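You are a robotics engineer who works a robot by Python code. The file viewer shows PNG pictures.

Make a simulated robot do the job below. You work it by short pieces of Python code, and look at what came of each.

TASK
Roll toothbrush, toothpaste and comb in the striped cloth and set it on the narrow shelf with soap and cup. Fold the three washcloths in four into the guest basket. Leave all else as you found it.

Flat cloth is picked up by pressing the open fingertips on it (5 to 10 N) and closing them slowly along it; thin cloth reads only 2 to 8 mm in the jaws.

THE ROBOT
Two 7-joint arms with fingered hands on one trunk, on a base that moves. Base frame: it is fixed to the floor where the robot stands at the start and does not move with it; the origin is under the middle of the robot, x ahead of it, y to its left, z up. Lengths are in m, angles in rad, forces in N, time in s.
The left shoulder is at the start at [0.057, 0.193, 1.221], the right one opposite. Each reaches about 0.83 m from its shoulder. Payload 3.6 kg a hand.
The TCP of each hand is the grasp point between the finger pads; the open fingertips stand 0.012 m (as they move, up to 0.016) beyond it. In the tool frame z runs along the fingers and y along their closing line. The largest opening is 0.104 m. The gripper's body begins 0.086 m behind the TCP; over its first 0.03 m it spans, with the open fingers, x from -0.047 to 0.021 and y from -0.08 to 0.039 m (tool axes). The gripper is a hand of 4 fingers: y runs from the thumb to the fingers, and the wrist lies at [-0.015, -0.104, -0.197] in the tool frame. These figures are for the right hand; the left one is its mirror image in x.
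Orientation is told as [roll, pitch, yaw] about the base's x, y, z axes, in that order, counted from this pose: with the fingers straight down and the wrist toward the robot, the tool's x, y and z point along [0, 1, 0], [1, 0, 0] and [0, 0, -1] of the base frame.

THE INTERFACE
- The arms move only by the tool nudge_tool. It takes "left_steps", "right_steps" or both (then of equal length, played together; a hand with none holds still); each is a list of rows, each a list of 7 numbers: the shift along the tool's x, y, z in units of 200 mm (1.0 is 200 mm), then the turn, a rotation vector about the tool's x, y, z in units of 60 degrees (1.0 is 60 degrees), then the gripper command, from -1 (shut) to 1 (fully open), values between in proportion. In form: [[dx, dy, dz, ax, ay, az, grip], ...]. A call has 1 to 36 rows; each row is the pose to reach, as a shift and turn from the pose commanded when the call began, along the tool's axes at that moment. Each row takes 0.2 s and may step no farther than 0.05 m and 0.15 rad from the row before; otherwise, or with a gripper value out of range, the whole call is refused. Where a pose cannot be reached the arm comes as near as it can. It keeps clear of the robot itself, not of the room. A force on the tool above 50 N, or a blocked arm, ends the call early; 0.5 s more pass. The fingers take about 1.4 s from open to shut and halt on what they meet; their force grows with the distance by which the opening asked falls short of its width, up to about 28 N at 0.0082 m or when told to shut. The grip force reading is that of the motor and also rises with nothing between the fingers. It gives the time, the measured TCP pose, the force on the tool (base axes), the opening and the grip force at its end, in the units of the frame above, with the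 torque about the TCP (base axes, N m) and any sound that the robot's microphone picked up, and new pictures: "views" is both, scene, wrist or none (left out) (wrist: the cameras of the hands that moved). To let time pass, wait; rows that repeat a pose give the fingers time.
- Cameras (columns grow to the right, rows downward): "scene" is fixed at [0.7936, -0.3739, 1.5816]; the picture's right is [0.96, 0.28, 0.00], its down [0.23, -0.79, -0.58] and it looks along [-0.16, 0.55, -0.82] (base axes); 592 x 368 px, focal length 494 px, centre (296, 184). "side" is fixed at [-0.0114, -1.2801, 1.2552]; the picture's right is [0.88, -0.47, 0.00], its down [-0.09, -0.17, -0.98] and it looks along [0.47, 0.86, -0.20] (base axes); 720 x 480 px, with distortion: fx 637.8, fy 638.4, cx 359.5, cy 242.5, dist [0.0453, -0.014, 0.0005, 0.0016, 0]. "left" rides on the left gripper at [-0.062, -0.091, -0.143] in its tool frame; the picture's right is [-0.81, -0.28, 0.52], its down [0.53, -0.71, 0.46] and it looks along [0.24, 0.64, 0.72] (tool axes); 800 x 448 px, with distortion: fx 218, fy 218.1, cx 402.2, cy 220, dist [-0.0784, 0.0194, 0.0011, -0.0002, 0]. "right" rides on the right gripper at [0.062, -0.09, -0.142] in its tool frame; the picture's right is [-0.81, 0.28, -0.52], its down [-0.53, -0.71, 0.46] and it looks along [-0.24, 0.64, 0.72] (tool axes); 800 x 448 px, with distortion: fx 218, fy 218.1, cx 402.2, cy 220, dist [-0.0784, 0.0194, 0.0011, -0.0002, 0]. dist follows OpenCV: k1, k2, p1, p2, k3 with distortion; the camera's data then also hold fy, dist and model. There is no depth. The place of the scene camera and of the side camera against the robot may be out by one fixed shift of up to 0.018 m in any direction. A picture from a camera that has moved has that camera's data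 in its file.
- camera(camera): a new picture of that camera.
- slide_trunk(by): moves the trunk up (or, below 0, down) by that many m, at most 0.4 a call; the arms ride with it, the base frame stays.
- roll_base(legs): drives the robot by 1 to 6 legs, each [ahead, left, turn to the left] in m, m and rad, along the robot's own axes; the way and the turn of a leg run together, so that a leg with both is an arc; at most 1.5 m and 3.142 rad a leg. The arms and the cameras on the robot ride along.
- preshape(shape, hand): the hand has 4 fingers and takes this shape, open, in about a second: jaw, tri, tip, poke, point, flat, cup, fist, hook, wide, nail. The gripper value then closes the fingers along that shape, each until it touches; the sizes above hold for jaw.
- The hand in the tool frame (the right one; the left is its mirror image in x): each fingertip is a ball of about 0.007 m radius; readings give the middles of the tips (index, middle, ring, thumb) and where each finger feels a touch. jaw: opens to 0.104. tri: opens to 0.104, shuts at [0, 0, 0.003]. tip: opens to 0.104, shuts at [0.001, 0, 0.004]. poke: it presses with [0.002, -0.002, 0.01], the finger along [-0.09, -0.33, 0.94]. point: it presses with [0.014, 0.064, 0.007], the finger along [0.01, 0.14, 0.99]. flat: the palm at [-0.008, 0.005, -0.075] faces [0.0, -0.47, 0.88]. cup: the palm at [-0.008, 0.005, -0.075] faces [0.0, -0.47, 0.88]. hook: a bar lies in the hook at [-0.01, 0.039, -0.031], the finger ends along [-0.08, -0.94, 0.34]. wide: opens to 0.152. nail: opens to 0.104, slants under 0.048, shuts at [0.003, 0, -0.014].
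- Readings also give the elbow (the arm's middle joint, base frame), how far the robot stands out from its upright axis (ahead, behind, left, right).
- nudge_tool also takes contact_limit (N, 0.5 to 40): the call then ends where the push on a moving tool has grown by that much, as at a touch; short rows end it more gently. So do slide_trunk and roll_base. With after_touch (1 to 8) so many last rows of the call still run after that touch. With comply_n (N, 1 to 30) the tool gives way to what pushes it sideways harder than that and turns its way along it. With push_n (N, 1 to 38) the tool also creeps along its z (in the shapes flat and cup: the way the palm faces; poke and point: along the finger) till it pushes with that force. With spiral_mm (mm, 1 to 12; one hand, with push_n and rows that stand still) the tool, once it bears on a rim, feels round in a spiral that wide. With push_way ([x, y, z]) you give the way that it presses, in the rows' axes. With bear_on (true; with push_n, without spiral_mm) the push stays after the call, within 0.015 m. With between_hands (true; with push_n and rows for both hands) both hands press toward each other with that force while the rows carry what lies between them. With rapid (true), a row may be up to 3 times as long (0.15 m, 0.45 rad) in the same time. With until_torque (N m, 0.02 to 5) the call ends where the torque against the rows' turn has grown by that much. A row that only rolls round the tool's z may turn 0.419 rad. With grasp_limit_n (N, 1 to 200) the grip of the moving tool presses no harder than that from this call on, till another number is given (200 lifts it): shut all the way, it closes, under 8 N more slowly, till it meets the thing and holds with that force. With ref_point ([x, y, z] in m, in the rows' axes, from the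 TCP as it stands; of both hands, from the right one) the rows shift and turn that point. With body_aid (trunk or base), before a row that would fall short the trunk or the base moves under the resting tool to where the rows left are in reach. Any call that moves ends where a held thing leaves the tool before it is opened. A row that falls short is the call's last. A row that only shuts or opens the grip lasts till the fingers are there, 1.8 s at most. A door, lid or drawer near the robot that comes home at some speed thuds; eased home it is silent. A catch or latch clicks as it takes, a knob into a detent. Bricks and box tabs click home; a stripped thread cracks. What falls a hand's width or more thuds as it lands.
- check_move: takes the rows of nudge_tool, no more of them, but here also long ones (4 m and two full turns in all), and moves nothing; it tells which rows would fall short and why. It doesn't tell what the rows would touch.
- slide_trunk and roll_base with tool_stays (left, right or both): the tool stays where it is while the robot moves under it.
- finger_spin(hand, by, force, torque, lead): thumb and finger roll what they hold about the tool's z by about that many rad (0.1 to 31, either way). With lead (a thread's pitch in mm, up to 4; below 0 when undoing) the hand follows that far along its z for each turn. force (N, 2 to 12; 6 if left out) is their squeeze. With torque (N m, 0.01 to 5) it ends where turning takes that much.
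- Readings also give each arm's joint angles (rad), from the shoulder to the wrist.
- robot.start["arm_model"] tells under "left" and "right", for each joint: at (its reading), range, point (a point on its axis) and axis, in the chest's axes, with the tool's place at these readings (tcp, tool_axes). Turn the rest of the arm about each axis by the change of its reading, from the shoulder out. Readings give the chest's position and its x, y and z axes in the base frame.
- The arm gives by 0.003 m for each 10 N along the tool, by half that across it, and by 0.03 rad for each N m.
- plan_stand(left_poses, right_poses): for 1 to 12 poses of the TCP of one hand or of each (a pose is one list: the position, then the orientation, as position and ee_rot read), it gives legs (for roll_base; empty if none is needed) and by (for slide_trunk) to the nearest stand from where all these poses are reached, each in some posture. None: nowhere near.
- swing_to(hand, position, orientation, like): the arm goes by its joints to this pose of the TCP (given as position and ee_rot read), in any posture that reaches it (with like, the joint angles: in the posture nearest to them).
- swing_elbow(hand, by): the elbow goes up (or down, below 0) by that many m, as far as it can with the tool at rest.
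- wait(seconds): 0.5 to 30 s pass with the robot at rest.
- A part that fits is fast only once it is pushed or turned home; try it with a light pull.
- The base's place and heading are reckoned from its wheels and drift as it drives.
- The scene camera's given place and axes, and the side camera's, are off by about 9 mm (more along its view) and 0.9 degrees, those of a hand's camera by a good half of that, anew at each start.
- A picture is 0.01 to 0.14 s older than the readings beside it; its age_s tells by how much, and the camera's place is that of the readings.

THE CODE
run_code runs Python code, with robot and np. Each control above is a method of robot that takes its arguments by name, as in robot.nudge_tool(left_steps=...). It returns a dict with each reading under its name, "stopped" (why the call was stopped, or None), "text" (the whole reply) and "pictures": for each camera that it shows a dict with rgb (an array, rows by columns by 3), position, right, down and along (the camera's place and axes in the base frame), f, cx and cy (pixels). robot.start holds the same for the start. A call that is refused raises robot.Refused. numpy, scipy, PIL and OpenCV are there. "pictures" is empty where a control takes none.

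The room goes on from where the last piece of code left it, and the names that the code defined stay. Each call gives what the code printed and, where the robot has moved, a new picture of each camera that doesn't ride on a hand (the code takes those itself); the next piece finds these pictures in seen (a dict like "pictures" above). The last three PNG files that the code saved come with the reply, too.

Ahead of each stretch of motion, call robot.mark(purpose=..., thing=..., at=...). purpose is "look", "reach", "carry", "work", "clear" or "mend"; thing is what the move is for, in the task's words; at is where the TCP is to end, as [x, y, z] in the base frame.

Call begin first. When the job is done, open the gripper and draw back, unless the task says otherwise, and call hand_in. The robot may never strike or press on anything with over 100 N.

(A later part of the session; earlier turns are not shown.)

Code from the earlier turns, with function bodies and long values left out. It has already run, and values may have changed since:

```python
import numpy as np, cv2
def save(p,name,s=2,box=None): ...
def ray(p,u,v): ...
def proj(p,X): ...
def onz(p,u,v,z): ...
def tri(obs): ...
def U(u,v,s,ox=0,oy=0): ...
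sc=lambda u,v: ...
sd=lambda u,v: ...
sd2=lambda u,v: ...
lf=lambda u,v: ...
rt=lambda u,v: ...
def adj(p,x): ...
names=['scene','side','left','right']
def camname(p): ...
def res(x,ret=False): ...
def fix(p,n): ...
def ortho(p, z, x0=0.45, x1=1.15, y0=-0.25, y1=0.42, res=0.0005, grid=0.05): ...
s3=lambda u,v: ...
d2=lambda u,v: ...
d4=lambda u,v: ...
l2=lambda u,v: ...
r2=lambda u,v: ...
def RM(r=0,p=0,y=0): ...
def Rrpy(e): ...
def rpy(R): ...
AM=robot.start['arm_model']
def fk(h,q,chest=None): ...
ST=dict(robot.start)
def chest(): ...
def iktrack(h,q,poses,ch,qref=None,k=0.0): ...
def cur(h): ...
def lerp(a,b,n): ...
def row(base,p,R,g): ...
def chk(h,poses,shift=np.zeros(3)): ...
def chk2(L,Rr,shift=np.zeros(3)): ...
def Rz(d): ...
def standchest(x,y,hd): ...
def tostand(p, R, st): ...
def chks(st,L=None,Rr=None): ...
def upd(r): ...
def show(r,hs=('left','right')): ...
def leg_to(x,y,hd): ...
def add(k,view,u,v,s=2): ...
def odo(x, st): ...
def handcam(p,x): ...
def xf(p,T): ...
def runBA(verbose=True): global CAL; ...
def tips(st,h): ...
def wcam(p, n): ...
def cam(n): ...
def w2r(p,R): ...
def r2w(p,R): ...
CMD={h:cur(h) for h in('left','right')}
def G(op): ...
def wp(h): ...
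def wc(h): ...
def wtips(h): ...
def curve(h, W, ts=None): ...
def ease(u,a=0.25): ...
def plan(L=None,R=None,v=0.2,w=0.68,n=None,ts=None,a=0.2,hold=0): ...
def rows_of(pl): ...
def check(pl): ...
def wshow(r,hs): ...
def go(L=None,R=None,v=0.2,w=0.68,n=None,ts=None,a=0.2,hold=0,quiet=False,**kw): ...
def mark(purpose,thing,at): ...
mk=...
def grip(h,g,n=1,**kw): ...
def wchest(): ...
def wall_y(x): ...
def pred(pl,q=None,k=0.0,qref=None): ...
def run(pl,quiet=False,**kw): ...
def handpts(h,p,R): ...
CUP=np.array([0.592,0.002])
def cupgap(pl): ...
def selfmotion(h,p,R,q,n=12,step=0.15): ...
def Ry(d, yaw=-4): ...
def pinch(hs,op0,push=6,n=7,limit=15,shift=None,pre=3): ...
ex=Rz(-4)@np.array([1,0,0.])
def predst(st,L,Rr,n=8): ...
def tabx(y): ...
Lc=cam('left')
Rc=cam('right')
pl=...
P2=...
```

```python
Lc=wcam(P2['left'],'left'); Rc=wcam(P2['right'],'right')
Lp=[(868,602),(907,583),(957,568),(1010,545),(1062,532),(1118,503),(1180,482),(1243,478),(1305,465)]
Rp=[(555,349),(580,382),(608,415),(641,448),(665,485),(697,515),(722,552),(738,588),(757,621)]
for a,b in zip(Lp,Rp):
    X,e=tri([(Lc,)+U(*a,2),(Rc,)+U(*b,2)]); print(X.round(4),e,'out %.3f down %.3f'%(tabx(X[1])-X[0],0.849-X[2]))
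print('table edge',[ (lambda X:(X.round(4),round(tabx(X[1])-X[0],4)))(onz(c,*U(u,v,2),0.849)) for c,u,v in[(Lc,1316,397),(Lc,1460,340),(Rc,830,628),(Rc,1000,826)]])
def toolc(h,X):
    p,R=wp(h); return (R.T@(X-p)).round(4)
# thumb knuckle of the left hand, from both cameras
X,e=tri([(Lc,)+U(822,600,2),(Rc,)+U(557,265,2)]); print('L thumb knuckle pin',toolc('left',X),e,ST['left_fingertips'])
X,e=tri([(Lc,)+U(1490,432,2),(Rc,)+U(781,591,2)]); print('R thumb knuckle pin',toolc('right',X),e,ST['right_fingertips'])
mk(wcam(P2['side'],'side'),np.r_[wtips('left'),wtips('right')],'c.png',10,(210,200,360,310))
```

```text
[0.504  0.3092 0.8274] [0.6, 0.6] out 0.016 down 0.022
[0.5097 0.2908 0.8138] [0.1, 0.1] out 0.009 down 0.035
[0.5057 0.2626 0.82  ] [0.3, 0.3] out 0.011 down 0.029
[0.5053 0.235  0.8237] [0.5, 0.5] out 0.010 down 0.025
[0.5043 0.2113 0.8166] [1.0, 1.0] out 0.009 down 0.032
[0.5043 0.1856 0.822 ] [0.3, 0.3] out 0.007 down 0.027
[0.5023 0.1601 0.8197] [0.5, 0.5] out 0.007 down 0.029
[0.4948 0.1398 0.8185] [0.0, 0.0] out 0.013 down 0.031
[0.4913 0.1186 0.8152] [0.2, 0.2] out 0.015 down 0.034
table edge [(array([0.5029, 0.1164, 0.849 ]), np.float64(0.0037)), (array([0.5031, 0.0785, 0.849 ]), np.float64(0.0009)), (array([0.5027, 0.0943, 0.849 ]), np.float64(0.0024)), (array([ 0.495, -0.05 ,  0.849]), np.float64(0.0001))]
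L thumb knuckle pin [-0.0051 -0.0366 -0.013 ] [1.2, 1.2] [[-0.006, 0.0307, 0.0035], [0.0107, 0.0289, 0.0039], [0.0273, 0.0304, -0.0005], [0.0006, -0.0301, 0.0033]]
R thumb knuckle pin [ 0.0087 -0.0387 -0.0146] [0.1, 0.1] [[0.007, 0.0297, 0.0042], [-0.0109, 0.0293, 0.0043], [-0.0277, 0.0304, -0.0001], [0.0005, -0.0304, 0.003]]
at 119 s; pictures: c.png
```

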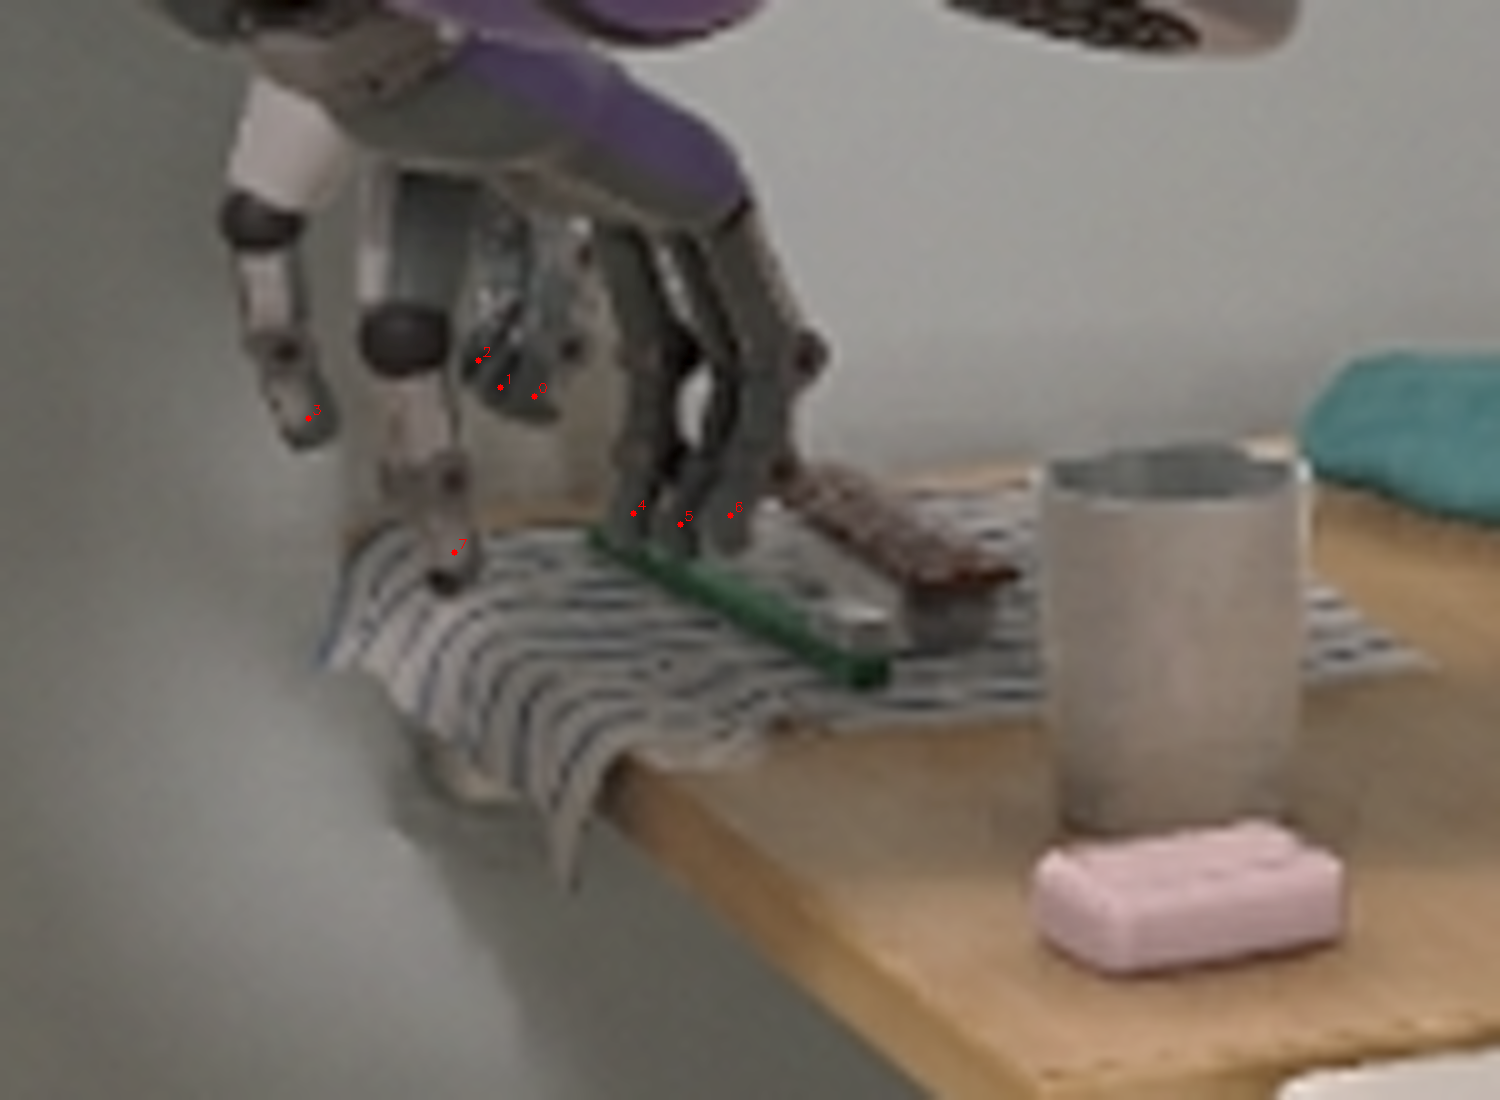

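```python
def tcp_for_thumb(X,R,op): return np.array(X)-R@np.array([0,-(op/2+0.008),0.003])
def face(y,d,z): return np.array([tabx(y)-d,y,z])
def scoop(y,R,op=0.06):
    return [(tcp_for_thumb(face(y,0.035,0.80),R,op),R,G(op)),(tcp_for_thumb(face(y,-0.003,0.805),R,op),R,G(op)),(tcp_for_thumb(face(y,0.011,0.85),R,op*0.5),R,G(op*0.5))]
for pit,yr in[(-55,25),(-55,40),(-55,55),(-45,30),(-45,45),(-65,45)]:
    RL=RM(0,pit,6); RR=RM(0,pit,yr)
    L=[((0.46,0.30,0.88),RM(0,pit/2,6))]+scoop(0.308,RL)+[((0.56,0.30,0.93),RM(0,-10,6)),((0.66,0.293,0.885),RM(0,25,6))]
    Rr=[((0.445,0.14,0.88),RM(0,pit/2,yr))]+scoop(0.145,RR)+[((0.55,0.137,0.93),RM(0,-10,yr*0.7)),((0.65,0.13,0.885),RM(0,25,yr*0.5))]
    pl=plan(L,Rr,ts=np.arange(1,7)/6,n=36,a=0)
    print(pit,yr); o=pred(pl); check(pl)
    print('   R',[(x[0].round(2).tolist(),x[2][3].round(2).tolist()) for x in o['right'][17::6]][:2])
print('   L',[(x[0].round(2).tolist(),x[2][3].round(2).tolist()) for x in o['left'][5::6]])
```

```text
-55 25
left end q [ 1.29  0.21 -0.26  1.02  0.35 -1.66  0.  ] err 0.0001 elbow end [0.366 0.268 1.051] min wall gap elbow 0.030 wrist 0.006 min elbow z 0.924
right end q [ 2.03 -0.05 -2.16  0.98 -1.36  1.   -2.14] err 0.0738 elbow end [ 0.505 -0.115  1.223] min wall gap elbow 0.346 wrist 0.200 min elbow z 1.098
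check 36 rows: right hand would fall short: row 9, 10, 11, 12, 13, 14, 15, 16, 17, 18, 19, 20, 21, 22, 23, 24, 25, 26 (row 9: joint 2, 3, 5 at its end (1 is at the shoulder); short by 0.016 m and 0.122 rad; another posture of the arm reaches the last pose; with body_aid the robot looks for a place from which the rows are in reach)
   R [([1.86, -0.4, -2.57, 1.73, -2.86, 1.89, -0.54], [0.45, -0.03, 1.17]), ([1.93, -0.4, -2.57, 1.87, -2.86, 1.97, -0.49], [0.45, -0.03, 1.18])]
-55 40
left end q [ 1.29  0.21 -0.26  1.02  0.35 -1.66  0.  ] err 0.0001 elbow end [0.366 0.268 1.051] min wall gap elbow 0.030 wrist 0.006 min elbow z 0.924
right end q [ 2.11 -0.12 -2.38  0.97 -1.09  0.87 -2.34] err 0.1188 elbow end [ 0.498 -0.098  1.243] min wall gap elbow 0.345 wrist 0.201 min elbow z 1.102
check 36 rows: right hand would fall short: row 6, 7, 8, 9, 10, 11, 12, 13, 14, 15, 16, 17, 18, 19, 20, 21, 22, 23, 24, 25, 26, 27, 28 (row 6: joint 3, 5 at its end (1 is at the shoulder); short by 0.006 m and 0.105 rad; another posture of the arm reaches the last pose; with body_aid the robot looks for a place from which the rows are in reach)
   R [([2.04, -0.4, -2.57, 1.88, -2.86, 1.73, -0.51], [0.46, -0.03, 1.22]), ([2.11, -0.4, -2.57, 2.01, -2.86, 1.81, -0.45], [0.46, -0.03, 1.24])]
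-55 55
left end q [ 1.29  0.21 -0.26  1.02  0.35 -1.66  0.  ] err 0.0001 elbow end [0.366 0.268 1.051] min wall gap elbow 0.030 wrist 0.006 min elbow z 0.924
right end q [ 2.09 -0.11 -2.34  0.96 -1.1   0.87 -2.48] err 0.1796 elbow end [ 0.499 -0.1    1.238] min wall gap elbow 0.344 wrist 0.201 min elbow z 1.107
check 36 rows: right hand would fall short: row 4, 5, 6, 7, 8, 9, 10, 11, 12, 13, 14, 15, 16, 17, 18, 19, 20, 21, 22, 23, 24, 25, 26, 27, 28, 29 (row 4: joint 5 at its end (1 is at the shoulder); short by 0.01 m and 0.14 rad; another posture of the arm reaches the last pose; with body_aid the robot looks for a place from which the rows are in reach)
   R [([2.31, -0.4, -2.57, 2.07, -2.86, 1.45, -0.31], [0.46, -0.03, 1.21]), ([2.3, -0.4, -2.55, 2.12, -2.86, 1.6, -0.42], [0.45, -0.03, 1.25])]
-45 30
left end q [ 1.3   0.22 -0.29  1.02  0.37 -1.65  0.02] err 0.0002 elbow end [0.365 0.271 1.052] min wall gap elbow 0.029 wrist 0.006 min elbow z 0.928
right end q [ 2.07 -0.08 -2.28  0.98 -1.23  0.93 -2.21] err 0.0591 elbow end [ 0.501 -0.106  1.234] min wall gap elbow 0.346 wrist 0.200 min elbow z 1.100
check 36 rows: right hand would fall short: row 9, 10, 11, 12, 13, 14, 15, 16, 17, 18, 19, 20, 21, 22, 23, 24, 25, 26 (row 9: joint 2, 3, 5 at its end (1 is at the shoulder); short by 0.016 m and 0.087 rad; another posture of the arm reaches the last pose; with body_aid the robot looks for a place from which the rows are in reach)
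   R [([1.94, -0.38, -2.57, 1.77, -2.86, 1.69, -0.55], [0.46, -0.03, 1.19]), ([2.01, -0.4, -2.57, 1.91, -2.86, 1.79, -0.49], [0.46, -0.03, 1.21])]
-45 45
left end q [ 1.3   0.22 -0.29  1.02  0.37 -1.65  0.02] err 0.0002 elbow end [0.365 0.271 1.052] min wall gap elbow 0.029 wrist 0.006 min elbow z 0.928
right end q [ 2.11 -0.12 -2.37  0.96 -1.08  0.87 -2.39] err 0.1047 elbow end [ 0.498 -0.098  1.242] min wall gap elbow 0.345 wrist 0.201 min elbow z 1.105
check 36 rows: right hand would fall short: row 5, 6, 7, 8, 9, 10, 11, 12, 13, 14, 15, 16, 17, 18, 19, 20, 21, 22, 23, 24, 25, 26, 27, 28 (row 5: the arm would meet the robot's body; short by 0.004 m and 0.052 rad; another posture of the arm reaches the last pose; with body_aid the robot looks for a place from which the rows are in reach)
   R [([2.1, -0.4, -2.57, 1.87, -2.86, 1.52, -0.56], [0.46, -0.03, 1.23]), ([2.19, -0.4, -2.57, 2.02, -2.86, 1.59, -0.48], [0.45, -0.03, 1.26])]
-65 45
left end q [ 1.29  0.2  -0.25  1.02  0.33 -1.66 -0.  ] err 0.0002 elbow end [0.366 0.266 1.05 ] min wall gap elbow 0.032 wrist 0.006 min elbow z 0.922
right end q [ 2.11 -0.12 -2.37  0.96 -1.08  0.87 -2.39] err 0.1678 elbow end [ 0.498 -0.098  1.242] min wall gap elbow 0.345 wrist 0.201 min elbow z 1.106
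check 36 rows: right hand would fall short: row 4, 5, 6, 7, 8, 9, 10, 11, 12, 13, 14, 15, 16, 17, 18, 19, 20, 21, 22, 23, 24, 25, 26, 27, 28 (row 4: joint 3, 5 at its end (1 is at the shoulder); short by 0.003 m and 0.052 rad; another posture of the arm reaches the last pose; with body_aid the robot looks for a place from which the rows are in reach)
   R [([2.08, -0.4, -2.57, 1.95, -2.86, 1.83, -0.45], [0.46, -0.03, 1.23]), ([2.14, -0.4, -2.57, 2.06, -2.86, 1.91, -0.4], [0.45, -0.03, 1.24])]
   L [([-0.14, 0.37, 0.21, 2.29, 0.46, -0.56, -0.02], [-0.02, 0.25, 0.96]), ([-0.0, 0.46, -0.11, 1.67, 0.47, 0.57, -0.07], [0.02, 0.27, 0.95]), ([0.11, 0.44, -0.13, 1.62, 0.47, 0.51, -0.08], [0.05, 0.27, 0.94]), ([0.01, 0.45, -0.06, 1.79, 0.5, 0.43, -0.1], [0.02, 0.27, 0.95]), ([0.59, 0.34, 0.05, 2.11, 0.38, -1.46, 0.05], [0.19, 0.28, 0.94]), ([1.29, 0.2, -0.25, 1.02, 0.33, -1.66, -0.0], [0.37, 0.27, 1.05])]
at 119 s; pictures: scene, side
```

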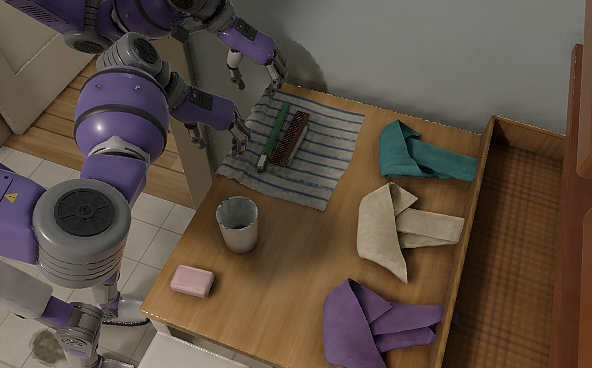

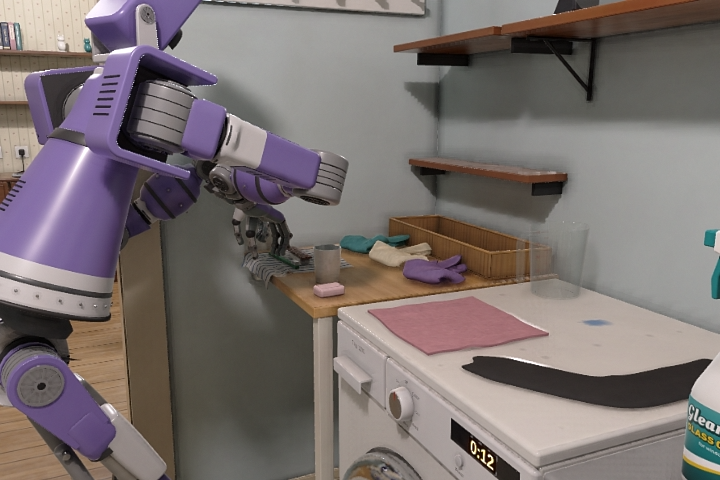

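```python
rng=np.random.default_rng(0)
def iksols(h,p,R,N=60):
    rg=np.array(AM[h]['range']); ch=wchest(); S=[]
    for i in range(N):
        q=rg[:,0]+rng.random(7)*(rg[:,1]-rg[:,0]); q[3]=1.5; q[0]=rng.random()*1.5; q[1]=rng.random()*0.8; q[2]=-rng.random()*1.8
        o=iktrack(h,q,[(p,R)]*2,ch)[-1]
        if o[1]<1e-3: S.append(o)
    return S
for pit,yr in[(-55,35),(-55,55)]:
    RR=RM(0,pit,yr); W=scoop(0.145,RR)+[((0.55,0.137,0.93),RM(0,-10,yr*0.7)),((0.65,0.13,0.885),RM(0,25,yr*0.5))]
    S=iksols('right',W[0][0],RR,50); print(pit,yr,len(S))
    for q,e,pp in sorted(S,key=lambda s:s[2][3][2])[:14]:
        a=(W[0][0],RR); qq=q; em=0
        for b in W[1:]:
            b=(np.array(b[0]),b[1]); o=iktrack('right',qq,lerp(a,b,6),wchest()); qq=o[-1][0]; a=b; em=max(em,max(x[1] for x in o))
        print(q.round(2),'elb',pp[3].round(2),'wr',pp[5].round(2),'-> err %.3f'%em,qq.round(2))
print(ST['right_joint angles'],wchest())
```

```text
-55 35 40
[ 0.28  0.13 -0.9   1.68 -1.77 -0.52  1.77] elb [ 0.19 -0.24  0.91] wr [0.32 0.02 0.86] -> err 0.000 [ 1.25 -0.34 -0.28  0.97 -0.07 -1.67  0.33]
[ 0.32  0.17 -0.96  1.68  1.43  0.58 -1.39] elb [ 0.21 -0.25  0.91] wr [0.32 0.02 0.86] -> err 0.023 [ 1.18 -0.4  -0.14  1.07  2.86  1.68 -2.92]
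[ 0.33  0.17 -0.97  1.68 -1.71 -0.58  1.75] elb [ 0.21 -0.25  0.91] wr [0.32 0.02 0.86] -> err 0.000 [ 1.26 -0.31 -0.33  0.97 -0.02 -1.68  0.36]
[ 0.33  0.17 -0.97  1.68  1.44  0.59 -1.39] elb [ 0.21 -0.25  0.91] wr [0.32 0.02 0.86] -> err 0.023 [ 1.18 -0.4  -0.14  1.07  2.86  1.68 -2.92]
[ 0.34  0.17 -0.98  1.68  1.45  0.6  -1.39] elb [ 0.21 -0.25  0.91] wr [0.32 0.02 0.86] -> err 0.023 [ 1.18 -0.4  -0.14  1.07  2.86  1.68 -2.92]
[ 0.34  0.18 -0.98  1.68  1.45  0.6  -1.39] elb [ 0.21 -0.25  0.91] wr [0.32 0.02 0.86] -> err 0.023 [ 1.18 -0.4  -0.14  1.07  2.86  1.68 -2.92]
[ 0.23  0.09 -0.83  1.68 -1.88 -0.45  1.81] elb [ 0.18 -0.23  0.91] wr [0.32 0.02 0.86] -> err 0.000 [ 1.25 -0.35 -0.26  0.97 -0.1  -1.67  0.32]
[ 0.22  0.08 -0.81  1.68 -1.89 -0.44  1.82] elb [ 0.17 -0.23  0.91] wr [0.32 0.02 0.86] -> err 0.000 [ 1.25 -0.35 -0.26  0.97 -0.1  -1.67  0.32]
[ 0.21  0.08 -0.81  1.68 -1.9  -0.43  1.83] elb [ 0.17 -0.23  0.91] wr [0.32 0.02 0.86] -> err 0.000 [ 1.25 -0.35 -0.25  0.97 -0.11 -1.67  0.31]
[ 0.45  0.24 -1.12  1.68  1.57  0.73 -1.41] elb [ 0.25 -0.26  0.91] wr [0.32 0.02 0.86] -> err 0.023 [ 1.18 -0.4  -0.14  1.07  2.86  1.68 -2.92]
[ 0.49  0.25 -1.17  1.68 -1.54 -0.77  1.73] elb [ 0.26 -0.26  0.91] wr [0.32 0.02 0.86] -> err 0.000 [ 1.3  -0.23 -0.5   0.97  0.16 -1.67  0.45]
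[ 0.14 -0.01 -0.7   1.68  1.    0.32 -1.17] elb [ 0.15 -0.21  0.91] wr [0.32 0.02 0.86] -> err 0.000 [ 1.24 -0.4  -0.16  0.97 -0.2  -1.67  0.26]
[ 0.13 -0.01 -0.69  1.68 -2.16 -0.31  1.98] elb [ 0.14 -0.21  0.92] wr [0.32 0.02 0.86] -> err 0.138 [ 1.72 -0.27 -0.15  0.03 -2.86  1.2   3.  ]
[ 0.51  0.26 -1.2   1.68 -1.52 -0.8   1.74] elb [ 0.26 -0.26  0.92] wr [0.32 0.02 0.86] -> err 0.000 [ 1.3  -0.22 -0.52  0.97  0.19 -1.67  0.47]
-55 55 42
[ 0.24  0.14 -0.66  1.71  2.52 -0.13 -2.51] elb [ 0.19 -0.25  0.91] wr [ 0.37 -0.03  0.86] -> err 0.056 [ 1.16 -0.4  -0.19  1.07  2.86  1.66 -3.  ]
[ 0.22  0.11 -0.61  1.71 -0.88  0.16  0.86] elb [ 0.18 -0.24  0.91] wr [ 0.37 -0.03  0.86] -> err 0.000 [ 1.46 -0.06 -0.93  0.96  0.66 -1.55  0.5 ]
[ 0.25  0.15 -0.68  1.71 -0.48  0.12  0.5 ] elb [ 0.19 -0.25  0.91] wr [ 0.37 -0.03  0.86] -> err 0.000 [ 1.36 -0.15 -0.68  0.96  0.39 -1.62  0.38]
[ 0.21  0.1  -0.6   1.71 -0.93  0.17  0.9 ] elb [ 0.18 -0.24  0.91] wr [ 0.37 -0.03  0.86] -> err 0.000 [ 1.47 -0.06 -0.96  0.96  0.68 -1.54  0.51]
[ 0.26  0.16 -0.68  1.71 -0.42  0.12  0.45] elb [ 0.19 -0.25  0.91] wr [ 0.37 -0.03  0.86] -> err 0.000 [ 1.35 -0.17 -0.64  0.96  0.35 -1.63  0.36]
[ 0.26  0.16 -0.68  1.71 -0.42  0.12  0.45] elb [ 0.19 -0.25  0.91] wr [ 0.37 -0.03  0.86] -> err 0.000 [ 1.35 -0.17 -0.63  0.96  0.35 -1.63  0.35]
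[ 0.27  0.17 -0.7   1.71 -0.28  0.11  0.32] elb [ 0.2  -0.26  0.91] wr [ 0.37 -0.03  0.86] -> err 0.000 [ 1.32 -0.22 -0.53  0.96  0.24 -1.64  0.3 ]
[ 0.28  0.18 -0.71  1.71 -0.13  0.11  0.18] elb [ 0.2  -0.26  0.91] wr [ 0.37 -0.03  0.86] -> err 0.000 [ 1.29 -0.27 -0.41  0.96  0.11 -1.65  0.23]
[ 0.28  0.18 -0.71  1.71 -0.12  0.11  0.17] elb [ 0.2  -0.26  0.91] wr [ 0.37 -0.03  0.86] -> err 0.000 [ 1.29 -0.28 -0.4   0.96  0.1  -1.66  0.23]
[ 0.19  0.06 -0.56  1.71 -1.09  0.21  1.02] elb [ 0.17 -0.23  0.91] wr [ 0.37 -0.03  0.86] -> err 0.000 [ 1.49 -0.04 -1.02  0.96  0.74 -1.52  0.54]
[ 0.29  0.19 -0.73  1.71  0.01  0.11  0.05] elb [ 0.2  -0.26  0.91] wr [ 0.37 -0.03  0.86] -> err 0.000 [ 1.27 -0.33 -0.3   0.96 -0.01 -1.66  0.17]
[ 0.3   0.21 -0.75  1.71  0.2   0.11 -0.12] elb [ 0.21 -0.26  0.91] wr [ 0.37 -0.03  0.86] -> err 0.000 [ 1.25 -0.4  -0.15  0.96 -0.17 -1.65  0.09]
[ 0.18  0.04 -0.54  1.71  1.98 -0.23 -2.07] elb [ 0.16 -0.23  0.91] wr [ 0.37 -0.03  0.86] -> err 0.056 [ 1.16 -0.4  -0.19  1.07  2.86  1.66 -3.  ]
[ 0.3   0.21 -0.76  1.71  0.27  0.11 -0.19] elb [ 0.21 -0.26  0.91] wr [ 0.37 -0.03  0.86] -> err 0.000 [ 1.25 -0.4  -0.15  0.96 -0.17 -1.65  0.09]
[1.611, 0.154, -1.649, 1.911, -2.595, 1.614, -1.511] (array([ 0.15024963, -0.03377011,  1.2294    ]), array([[ 8.99085962e-01, -2.11557676e-01,  3.83368528e-01],
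       [ 1.94644429e-01,  9.77397851e-01,  8.28230129e-02],
       [-3.92200000e-01,  1.00000000e-04,  9.19900000e-01]]))
at 119 s; pictures: none, as the robot has not moved
```

```python
def sweep(h,q0,q1,n=11):
    ch=wchest()
    for s_ in np.linspace(0,1,n):
        t,R,pp,_=fk(h,np.array(q0)+(np.array(q1)-np.array(q0))*s_,ch)
        X=t+np.array([[0,0.04,0.01],[0,-0.04,0.01],[0.062*(1 if h=='right' else -1),-0.091,-0.143]])@R.T
        print('%.1f'%s_,'tcp',t.round(2),'fing',X[0].round(2),'thumb',X[1].round(2),'cam',X[2].round(2),'wr',pp[5].round(2),'elb',pp[3].round(2))
RR=RM(0,-55,50)
pp_=np.array([0.445,0.11,0.86])
o=iktrack('right',[0.28,0.18,-0.71,1.71,-0.13,0.11,0.18],[(pp_,RR)]*3,wchest())[-1]; qs=o[0]; print(qs.round(2),o[1],o[2][3].round(2))
sweep('right',ST['right_joint angles'],qs)
```

```text
[ 0.02  0.22 -0.62  1.97 -0.17  0.07  0.12] 1.6700649691861473e-16 [ 0.13 -0.29  0.93]
0.0 tcp [0.5  0.15 0.9 ] fing [0.54 0.16 0.89] thumb [0.46 0.13 0.89] cam [0.39 0.18 1.04] wr [0.41 0.1  1.1 ] elb [ 0.5  -0.18  1.11]
0.1 tcp [0.4  0.17 0.87] fing [0.43 0.19 0.85] thumb [0.36 0.16 0.88] cam [0.38 0.18 1.05] wr [0.4  0.1  1.08] elb [ 0.48 -0.18  1.07]
0.2 tcp [0.32 0.2  0.89] fing [0.33 0.21 0.86] thumb [0.28 0.19 0.92] cam [0.38 0.18 1.06] wr [0.4  0.09 1.07] elb [ 0.45 -0.19  1.03]
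0.3 tcp [0.26 0.22 0.94] fing [0.26 0.23 0.9 ] thumb [0.24 0.22 0.98] cam [0.39 0.18 1.06] wr [0.39 0.08 1.06] elb [ 0.42 -0.2   0.99]
0.4 tcp [0.24 0.23 1.  ] fing [0.23 0.25 0.96] thumb [0.25 0.23 1.04] cam [0.41 0.17 1.04] wr [0.39 0.07 1.04] elb [ 0.39 -0.21  0.96]
0.5 tcp [0.27 0.24 1.05] fing [0.24 0.26 1.02] thumb [0.29 0.24 1.08] cam [0.41 0.15 1.  ] wr [0.39 0.06 1.01] elb [ 0.35 -0.22  0.94]
0.6 tcp [0.32 0.24 1.07] fing [0.28 0.26 1.06] thumb [0.35 0.23 1.09] cam [0.41 0.12 0.96] wr [0.38 0.04 0.99] elb [ 0.31 -0.23  0.92]
0.7 tcp [0.38 0.22 1.05] fing [0.35 0.25 1.07] thumb [0.42 0.21 1.05] cam [0.39 0.1  0.92] wr [0.37 0.02 0.96] elb [ 0.26 -0.25  0.91]
0.8 tcp [0.43 0.19 1.01] fing [0.41 0.22 1.03] thumb [0.46 0.18 0.98] cam [0.36 0.07 0.89] wr [ 0.36 -0.01  0.94] elb [ 0.22 -0.26  0.91]
0.9 tcp [0.45 0.15 0.94] fing [0.45 0.18 0.97] thumb [0.46 0.14 0.9 ] cam [0.32 0.05 0.87] wr [ 0.34 -0.04  0.91] elb [ 0.17 -0.27  0.92]
1.0 tcp [0.45 0.11 0.86] fing [0.47 0.13 0.89] thumb [0.44 0.1  0.82] cam [0.29 0.02 0.87] wr [ 0.31 -0.07  0.89] elb [ 0.13 -0.29  0.93]
at 119 s; pictures: none, as the robot has not moved
```

```python
qm=np.array([0.55,0.35,-0.75,2.1,-2.55,0.45,-1.6])
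sweep('right',ST['right_joint angles'],qm,9); print()
sweep('right',qm,qs,9)
```

```text
0.0 tcp [0.5  0.15 0.9 ] fing [0.54 0.16 0.89] thumb [0.46 0.13 0.89] cam [0.39 0.18 1.04] wr [0.41 0.1  1.1 ] elb [ 0.5  -0.18  1.11]
0.1 tcp [0.46 0.18 0.9 ] fing [0.5  0.2  0.88] thumb [0.42 0.17 0.89] cam [0.38 0.18 1.06] wr [0.41 0.09 1.09] elb [ 0.48 -0.19  1.07]
0.2 tcp [0.43 0.21 0.9 ] fing [0.46 0.23 0.89] thumb [0.39 0.19 0.9 ] cam [0.38 0.17 1.07] wr [0.41 0.08 1.09] elb [ 0.47 -0.2   1.04]
0.4 tcp [0.41 0.23 0.92] fing [0.44 0.25 0.91] thumb [0.37 0.21 0.92] cam [0.38 0.16 1.09] wr [0.41 0.07 1.08] elb [ 0.44 -0.21  1.01]
0.5 tcp [0.41 0.24 0.95] fing [0.44 0.26 0.93] thumb [0.37 0.22 0.95] cam [0.39 0.14 1.1 ] wr [0.42 0.05 1.07] elb [ 0.42 -0.23  0.99]
0.6 tcp [0.42 0.24 0.97] fing [0.44 0.26 0.96] thumb [0.38 0.23 0.97] cam [0.41 0.11 1.1 ] wr [0.42 0.03 1.06] elb [ 0.39 -0.24  0.97]
0.8 tcp [0.43 0.22 0.99] fing [0.46 0.25 0.98] thumb [0.39 0.22 0.99] cam [0.42 0.08 1.1 ] wr [0.43 0.01 1.04] elb [ 0.36 -0.26  0.95]
0.9 tcp [0.45 0.2  1.  ] fing [0.49 0.23 0.99] thumb [0.41 0.2  1.01] cam [0.43 0.05 1.09] wr [ 0.43 -0.02  1.03] elb [ 0.33 -0.27  0.94]
1.0 tcp [0.48 0.17 1.01] fing [0.51 0.19 1.01] thumb [0.44 0.17 1.02] cam [0.44 0.01 1.08] wr [ 0.43 -0.05  1.01] elb [ 0.29 -0.29  0.93]

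0.0 tcp [0.48 0.17 1.01] fing [0.51 0.19 1.01] thumb [0.44 0.17 1.02] cam [0.44 0.01 1.08] wr [ 0.43 -0.05  1.01] elb [ 0.29 -0.29  0.93]
0.1 tcp [0.46 0.17 1.02] fing [0.49 0.19 1.  ] thumb [0.43 0.16 1.05] cam [ 0.46 -0.01  1.06] wr [ 0.42 -0.05  0.99] elb [ 0.27 -0.29  0.92]
0.2 tcp [0.46 0.16 1.03] fing [0.48 0.19 1.  ] thumb [0.45 0.14 1.06] cam [ 0.48 -0.02  1.02] wr [ 0.4  -0.05  0.97] elb [ 0.25 -0.29  0.92]
0.4 tcp [0.47 0.15 1.02] fing [0.48 0.18 1.  ] thumb [0.48 0.12 1.05] cam [ 0.48 -0.03  0.97] wr [ 0.39 -0.05  0.96] elb [ 0.23 -0.29  0.92]
0.5 tcp [0.49 0.13 1.  ] fing [0.48 0.17 0.99] thumb [0.51 0.1  1.02] cam [ 0.46 -0.02  0.91] wr [ 0.38 -0.06  0.94] elb [ 0.21 -0.29  0.92]
0.6 tcp [0.49 0.12 0.97] fing [0.48 0.16 0.97] thumb [0.52 0.09 0.97] cam [ 0.42 -0.01  0.87] wr [ 0.36 -0.06  0.93] elb [ 0.19 -0.29  0.92]
0.8 tcp [0.49 0.11 0.93] fing [0.48 0.15 0.95] thumb [0.51 0.09 0.91] cam [0.37 0.   0.85] wr [ 0.35 -0.06  0.91] elb [ 0.17 -0.29  0.92]
0.9 tcp [0.47 0.11 0.89] fing [0.48 0.14 0.92] thumb [0.48 0.09 0.86] cam [0.32 0.01 0.85] wr [ 0.33 -0.07  0.9 ] elb [ 0.15 -0.29  0.92]
1.0 tcp [0.45 0.11 0.86] fing [0.47 0.13 0.89] thumb [0.44 0.1  0.82] cam [0.29 0.02 0.87] wr [ 0.31 -0.07  0.89] elb [ 0.13 -0.29  0.93]
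at 119 s; pictures: none, as the robot has not moved
```

```python
def segd(X,a,b):
    d=b-a; t=np.clip(((X-a)@d)/(d@d),0,1); return np.linalg.norm(X-a-np.outer(t,d),axis=1)
HP=np.array([[0,0.04,0.005],[-0.028,0.04,0.0],[0,-0.04,0.005],[0,0.05,-0.035],[0,-0.055,-0.05],[-0.012,0,-0.085],[-0.012,-0.06,-0.13],[0.062,-0.091,-0.143],[-0.015,-0.104,-0.197]]); HR=np.array([.01,.01,.01,.015,.015,.04,.045,.03,.06])
def hpts(h,t,R): return t+(HP*([1,1,1] if h=='right' else [-1,1,1]))@R.T
tl,Rl,pl_,_=fk('left',ST['left_joint angles'],wchest()); XL=hpts('left',tl,Rl)
def clear(q):
    t,R,pp,_=fk('right',q,wchest()); X=hpts('right',t,R)
    c=[(np.linalg.norm(X[:,None]-XL[None],axis=2)-HR[:,None]-HR[None]).min(),(segd(X,pl_[3],pl_[5])-HR-0.07).min()]
    dx=np.maximum(tabx(X[:,1])-0.015-X[:,0],0); dz=np.maximum(X[:,2]-0.86,0); c.append((np.hypot(dx,dz)-HR).min())
    dr=np.maximum(np.linalg.norm(X[:,:2]-CUP,axis=1)-0.035,0); dz=np.maximum(X[:,2]-0.932,0); c.append((np.hypot(dr,dz)-HR).min())
    c.append((segd(X,np.array([0.03,-0.06,0.85]),np.array([0.15,-0.034,1.23]))-HR-0.16).min())
    return np.array(c),X
pp_=np.array([0.425,0.10,0.86])
qs=iktrack('right',qs,[(pp_,RR)]*3,wchest())[-1][0]
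q0=np.array(ST['right_joint angles']); best=[]
for i in range(400):
    qm=np.array([0.55,0.45,-0.55,2.1,-2.0,0.5,-1.5])+rng.normal(size=7)*[0.3,0.2,0.25,0.15,0.6,0.3,0.6]
    if (qm<np.array(AM['right']['range'])[:,0]+0.05).any() or (qm>np.array(AM['right']['range'])[:,1]-0.05).any(): continue
    Qs=[q0+(qm-q0)*s_ for s_ in np.linspace(0.12,1,8)]+[qm+(qs-qm)*s_ for s_ in np.linspace(0.12,1,8)]
    o=[clear(q) for q in Qs]; c=np.min([a[0] for a in o],0); ln=sum(np.linalg.norm(o[j+1][1][0]-o[j][1][0]) for j in range(15))
    best.append((min(c.min(),0.035)-0.05*ln,c,ln,qm))
best.sort(key=lambda b:-b[0])
for b in best[:4]: print(b[1].round(3),round(b[2],2),b[3].round(2))
qm=best[0][3]; sweep('right',q0,qm,6); sweep('right',qm,qs,6)
```

```text
[0.015 0.036 0.015 0.054 0.022] 0.38 [ 0.58  0.49 -0.69  2.2  -2.37  0.67 -1.77]
[0.019 0.041 0.012 0.054 0.022] 0.38 [ 0.52  0.61 -0.58  2.26 -2.1   0.72 -2.11]
[0.016 0.032 0.013 0.058 0.022] 0.41 [ 0.36  0.43 -0.54  2.27 -2.29  0.68 -1.34]
[0.027 0.035 0.021 0.111 0.022] 0.58 [ 0.08  0.45 -0.75  2.04 -0.72  0.51 -1.71]
0.0 tcp [0.5  0.15 0.9 ] fing [0.54 0.16 0.89] thumb [0.46 0.13 0.89] cam [0.39 0.18 1.04] wr [0.41 0.1  1.1 ] elb [ 0.5  -0.18  1.11]
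0.2 tcp [0.45 0.18 0.9 ] fing [0.48 0.2  0.88] thumb [0.41 0.16 0.9 ] cam [0.38 0.16 1.07] wr [0.41 0.08 1.1 ] elb [ 0.48 -0.2   1.06]
0.4 tcp [0.42 0.2  0.92] fing [0.45 0.22 0.9 ] thumb [0.38 0.18 0.92] cam [0.39 0.14 1.09] wr [0.42 0.05 1.09] elb [ 0.44 -0.23  1.01]
0.6 tcp [0.42 0.19 0.95] fing [0.45 0.22 0.93] thumb [0.38 0.18 0.95] cam [0.41 0.1  1.1 ] wr [0.44 0.01 1.07] elb [ 0.4  -0.26  0.98]
0.8 tcp [0.44 0.17 0.97] fing [0.47 0.2  0.96] thumb [0.4  0.16 0.98] cam [0.43 0.04 1.1 ] wr [ 0.44 -0.04  1.05] elb [ 0.36 -0.3   0.96]
1.0 tcp [0.47 0.13 0.99] fing [0.5  0.15 0.98] thumb [0.43 0.13 0.99] cam [ 0.44 -0.02  1.09] wr [ 0.44 -0.09  1.03] elb [ 0.31 -0.33  0.95]
0.0 tcp [0.47 0.13 0.99] fing [0.5  0.15 0.98] thumb [0.43 0.13 0.99] cam [ 0.44 -0.02  1.09] wr [ 0.44 -0.09  1.03] elb [ 0.31 -0.33  0.95]
0.2 tcp [0.44 0.14 1.02] fing [0.46 0.17 0.99] thumb [0.41 0.13 1.05] cam [ 0.48 -0.04  1.06] wr [ 0.42 -0.09  1.  ] elb [ 0.27 -0.32  0.93]
0.4 tcp [0.45 0.13 1.02] fing [0.45 0.16 1.  ] thumb [0.46 0.1  1.06] cam [ 0.48 -0.04  0.97] wr [ 0.4  -0.08  0.97] elb [ 0.23 -0.32  0.93]
0.6 tcp [0.47 0.11 0.99] fing [0.46 0.15 0.99] thumb [0.5  0.08 1.  ] cam [ 0.43 -0.03  0.89] wr [ 0.37 -0.08  0.94] elb [ 0.19 -0.31  0.92]
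0.8 tcp [0.46 0.1  0.92] fing [0.46 0.14 0.95] thumb [0.48 0.07 0.9 ] cam [ 0.34 -0.01  0.85] wr [ 0.33 -0.08  0.91] elb [ 0.15 -0.3   0.93]
1.0 tcp [0.42 0.1  0.86] fing [0.45 0.12 0.89] thumb [0.42 0.09 0.82] cam [0.27 0.01 0.87] wr [ 0.29 -0.08  0.89] elb [ 0.11 -0.3   0.94]
at 119 s; pictures: none, as the robot has not moved
```

```python
def swing(h,q):
    t,R,_,_=fk(h,q,chest())
    r=upd(robot.swing_to(hand=h,position=[float(x) for x in t],orientation=[float(x) for x in rpy(R)],like=[float(x) for x in q])); CMD[h]=cur(h); wshow(r,[h]); return r
mark('reach','striped cloth',pp_)
r=swing('right',qm)
if not r['stopped'] and np.abs(np.array(ST['right_joint angles'])-qm).max()<0.3:
    r=swing('right',qs)
mk(cam('right'),wtips('right'),'b.png',2)
```

```text
t 120.7 stopped: None
  r [0.4699 0.1289 0.9886] rpy [78.4  9.9 19. ] F [0.1, -0.1, 0.3] op 0.0433 gf 0.1 elb [ 0.369 -0.368  0.998] q [ 0.86  0.7  -1.03  2.2  -2.64  0.47 -1.29]
at 121 s; pictures: scene, side, b.png
```

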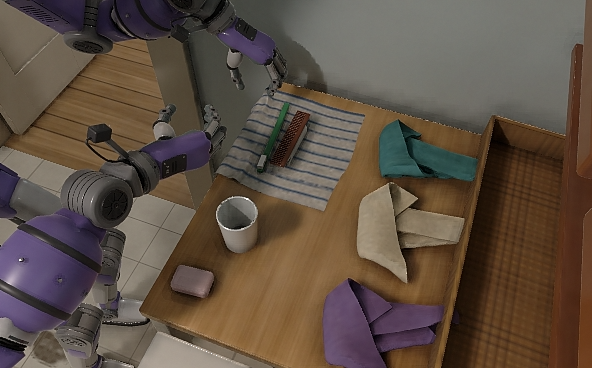

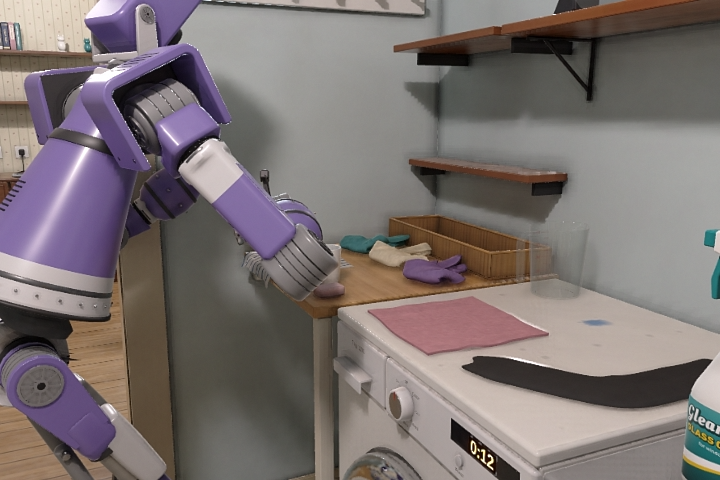

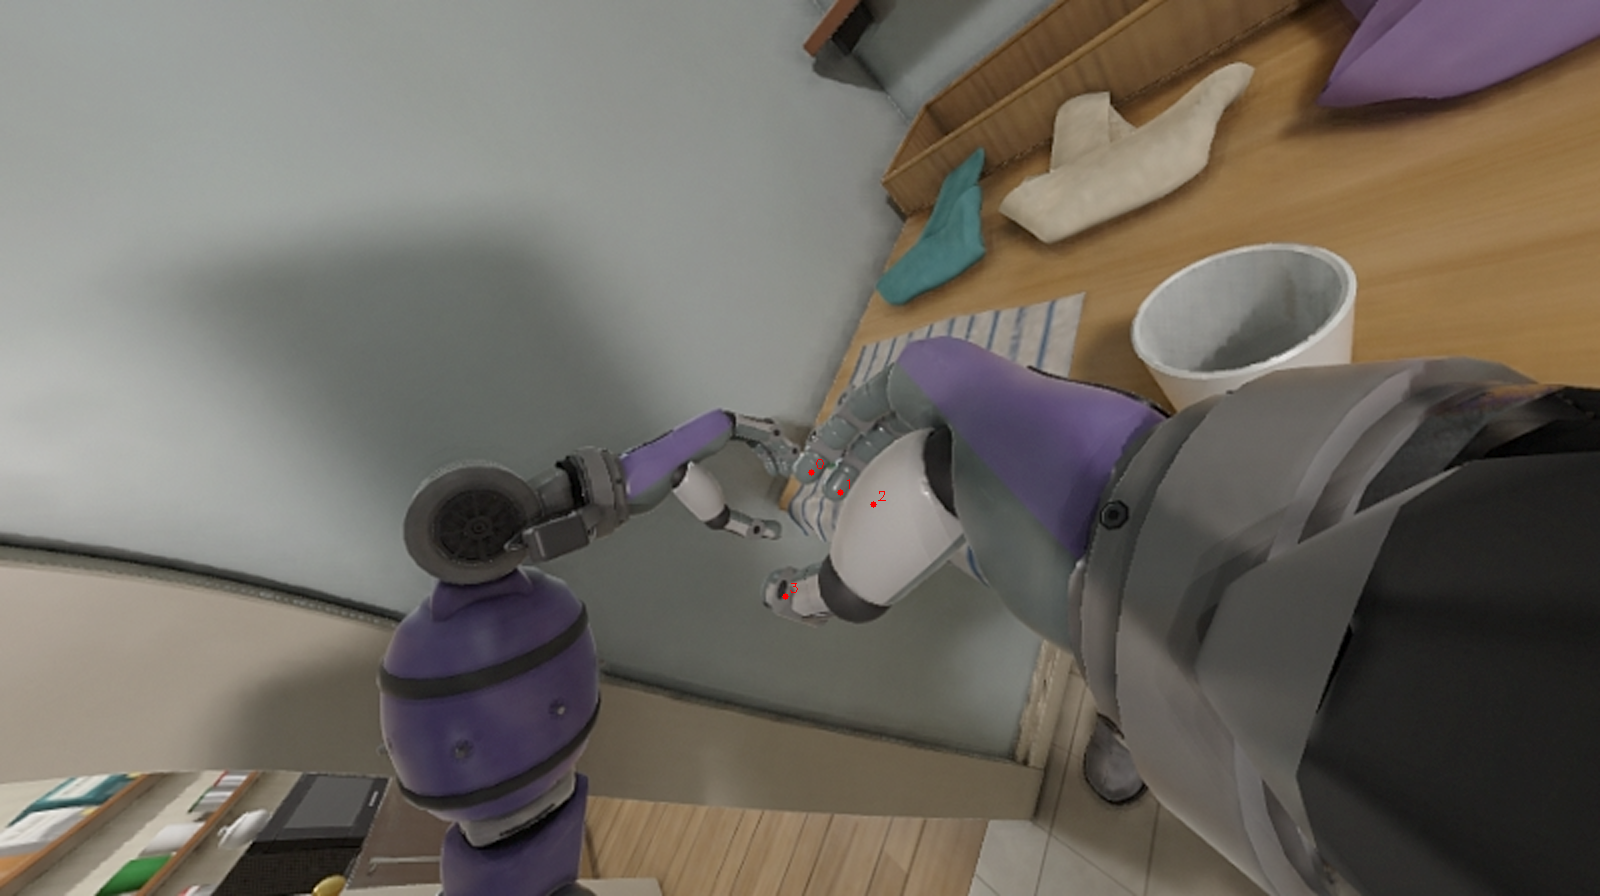

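```python
q0=np.array(ST['right_joint angles'])
c=np.min([clear(q0+(qs-q0)*s_)[0] for s_ in np.linspace(0,1,21)],0); print(c.round(3)); sweep('right',q0,qs,7)
if c.min()>0.005:
    r=swing('right',qs)
```

```text
[0.041 0.084 0.023 0.054 0.022]
0.0 tcp [0.47 0.13 0.99] fing [0.5  0.15 0.98] thumb [0.43 0.12 0.99] cam [ 0.44 -0.02  1.09] wr [ 0.44 -0.09  1.03] elb [ 0.37 -0.37  1.  ]
0.2 tcp [0.44 0.14 1.  ] fing [0.46 0.17 0.98] thumb [0.41 0.13 1.03] cam [ 0.47 -0.02  1.06] wr [ 0.42 -0.08  1.01] elb [ 0.34 -0.36  0.97]
0.3 tcp [0.44 0.14 1.01] fing [0.44 0.17 0.98] thumb [0.43 0.13 1.05] cam [ 0.48 -0.03  1.  ] wr [ 0.4  -0.08  0.98] elb [ 0.3  -0.34  0.95]
0.5 tcp [0.45 0.14 1.  ] fing [0.43 0.17 0.98] thumb [0.47 0.11 1.02] cam [ 0.46 -0.03  0.92] wr [ 0.38 -0.07  0.96] elb [ 0.26 -0.33  0.93]
0.7 tcp [0.46 0.12 0.96] fing [0.44 0.16 0.97] thumb [0.49 0.1  0.96] cam [ 0.4  -0.02  0.87] wr [ 0.36 -0.07  0.93] elb [ 0.21 -0.32  0.93]
0.8 tcp [0.45 0.11 0.91] fing [0.45 0.15 0.93] thumb [0.47 0.09 0.88] cam [ 0.32 -0.    0.85] wr [ 0.33 -0.07  0.91] elb [ 0.16 -0.31  0.93]
1.0 tcp [0.43 0.1  0.86] fing [0.45 0.12 0.89] thumb [0.42 0.09 0.82] cam [0.27 0.01 0.87] wr [ 0.29 -0.08  0.89] elb [ 0.11 -0.3   0.93]
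t 124.2 stopped: None
  r [0.4243 0.1003 0.8595] rpy [ -0.2 -54.6  50. ] F [0.5, 0.3, -0.3] op 0.0433 gf 0.1 elb [ 0.109 -0.297  0.934] q [-0.05  0.24 -0.61  2.01 -0.16  0.09  0.08]
at 124 s; pictures: scene, side
```

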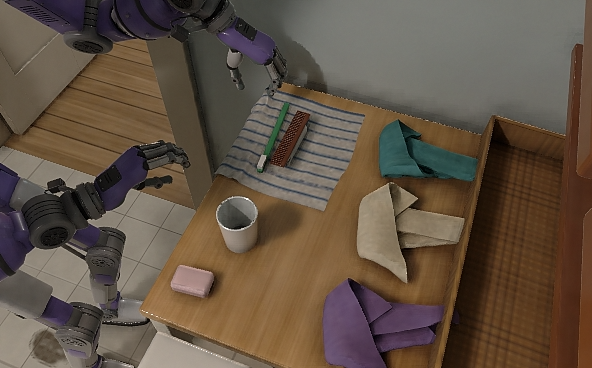

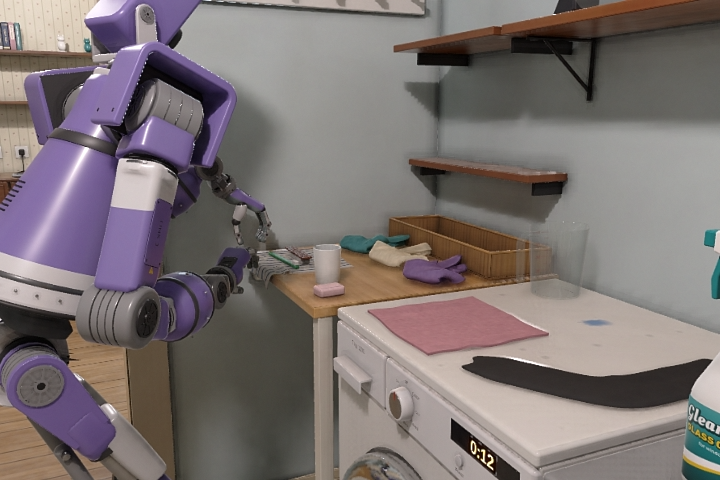

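```python
RL=RM(0,-60,10); RR=RM(0,-60,42); YL,YR=0.305,0.15
def th(y,d,z,R,op): return (tcp_for_thumb(face(y,d,z),R,op),R,G(op))
L=[((0.475,0.295,0.875),RM(0,-35,8),G(0.06)),th(YL-0.005,0.04,0.805,RL,0.07),th(YL,-0.002,0.803,RL,0.07)]
Rr=[((0.45,0.11,0.85),RM(0,-58,46),G(0.06)),th(YR-0.025,0.035,0.802,RR,0.07),th(YR,-0.002,0.801,RR,0.07)]
pl=plan(L,Rr,ts=[0.45,0.78,1],v=0.12)
pred(pl); cupgap(pl)
mark('reach','striped cloth',L[-1][0])
if check(pl):
    run(pl)
    print(wtips('left').round(4),wtips('right').round(4))
    Lc=cam('left'); Rc=cam('right'); mk(Lc,wtips('left'),'a.png',3,(300,60,800,400)); mk(Rc,wtips('right'),'b.png',3,(100,60,560,400))
    mk(cam('side'),None,'c.png',10,(200,210,350,320))
```

```text
left end q [ 0.09  0.29 -0.01  1.72  0.32  0.3  -0.04] err 0.0002 elbow end [0.044 0.231 0.928] min wall gap elbow 0.024 wrist 0.026 min elbow z 0.928
right end q [ 0.19 -0.07 -0.52  1.59 -0.18  0.25  0.01] err 0.0002 elbow end [ 0.162 -0.19   0.912] min wall gap elbow 0.530 wrist 0.329 min elbow z 0.912
left cup gap 0.240
right cup gap 0.104
check 16 rows: every row is in reach
t 128.7 stopped: None
  l [0.5409 0.3094 0.8432] rpy [ -0.5 -59.9  10.2] F [-0.4, 1.1, 0.2] op 0.07 gf 0.1 elb [0.042 0.233 0.928] q [ 0.08  0.29 -0.    1.73  0.3   0.29 -0.02]
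  r [0.527  0.1611 0.8414] rpy [  0.3 -60.4  41.8] F [-0.6, 0.3, 0.8] op 0.0688 gf 0.0 elb [ 0.193 -0.22   0.91 ] q [ 0.28  0.06 -0.68  1.59  0.56  0.29 -0.59]
  | left joints allow a turn about the tool's z of: [1.745, -0.349]
  | right joints allow a turn about the tool's z of: [0.0, -3.491]
[[0.5666 0.3081 0.8769]
 [0.5632 0.3243 0.8774]
 [0.557  0.3407 0.8792]
 [0.5231 0.3064 0.8049]] [[0.5418 0.1815 0.8754]
 [0.5518 0.1693 0.876 ]
 [0.5604 0.1548 0.878 ]
 [0.5138 0.15   0.8033]]
at 129 s; pictures: scene, side, a.png, b.png, c.png
```

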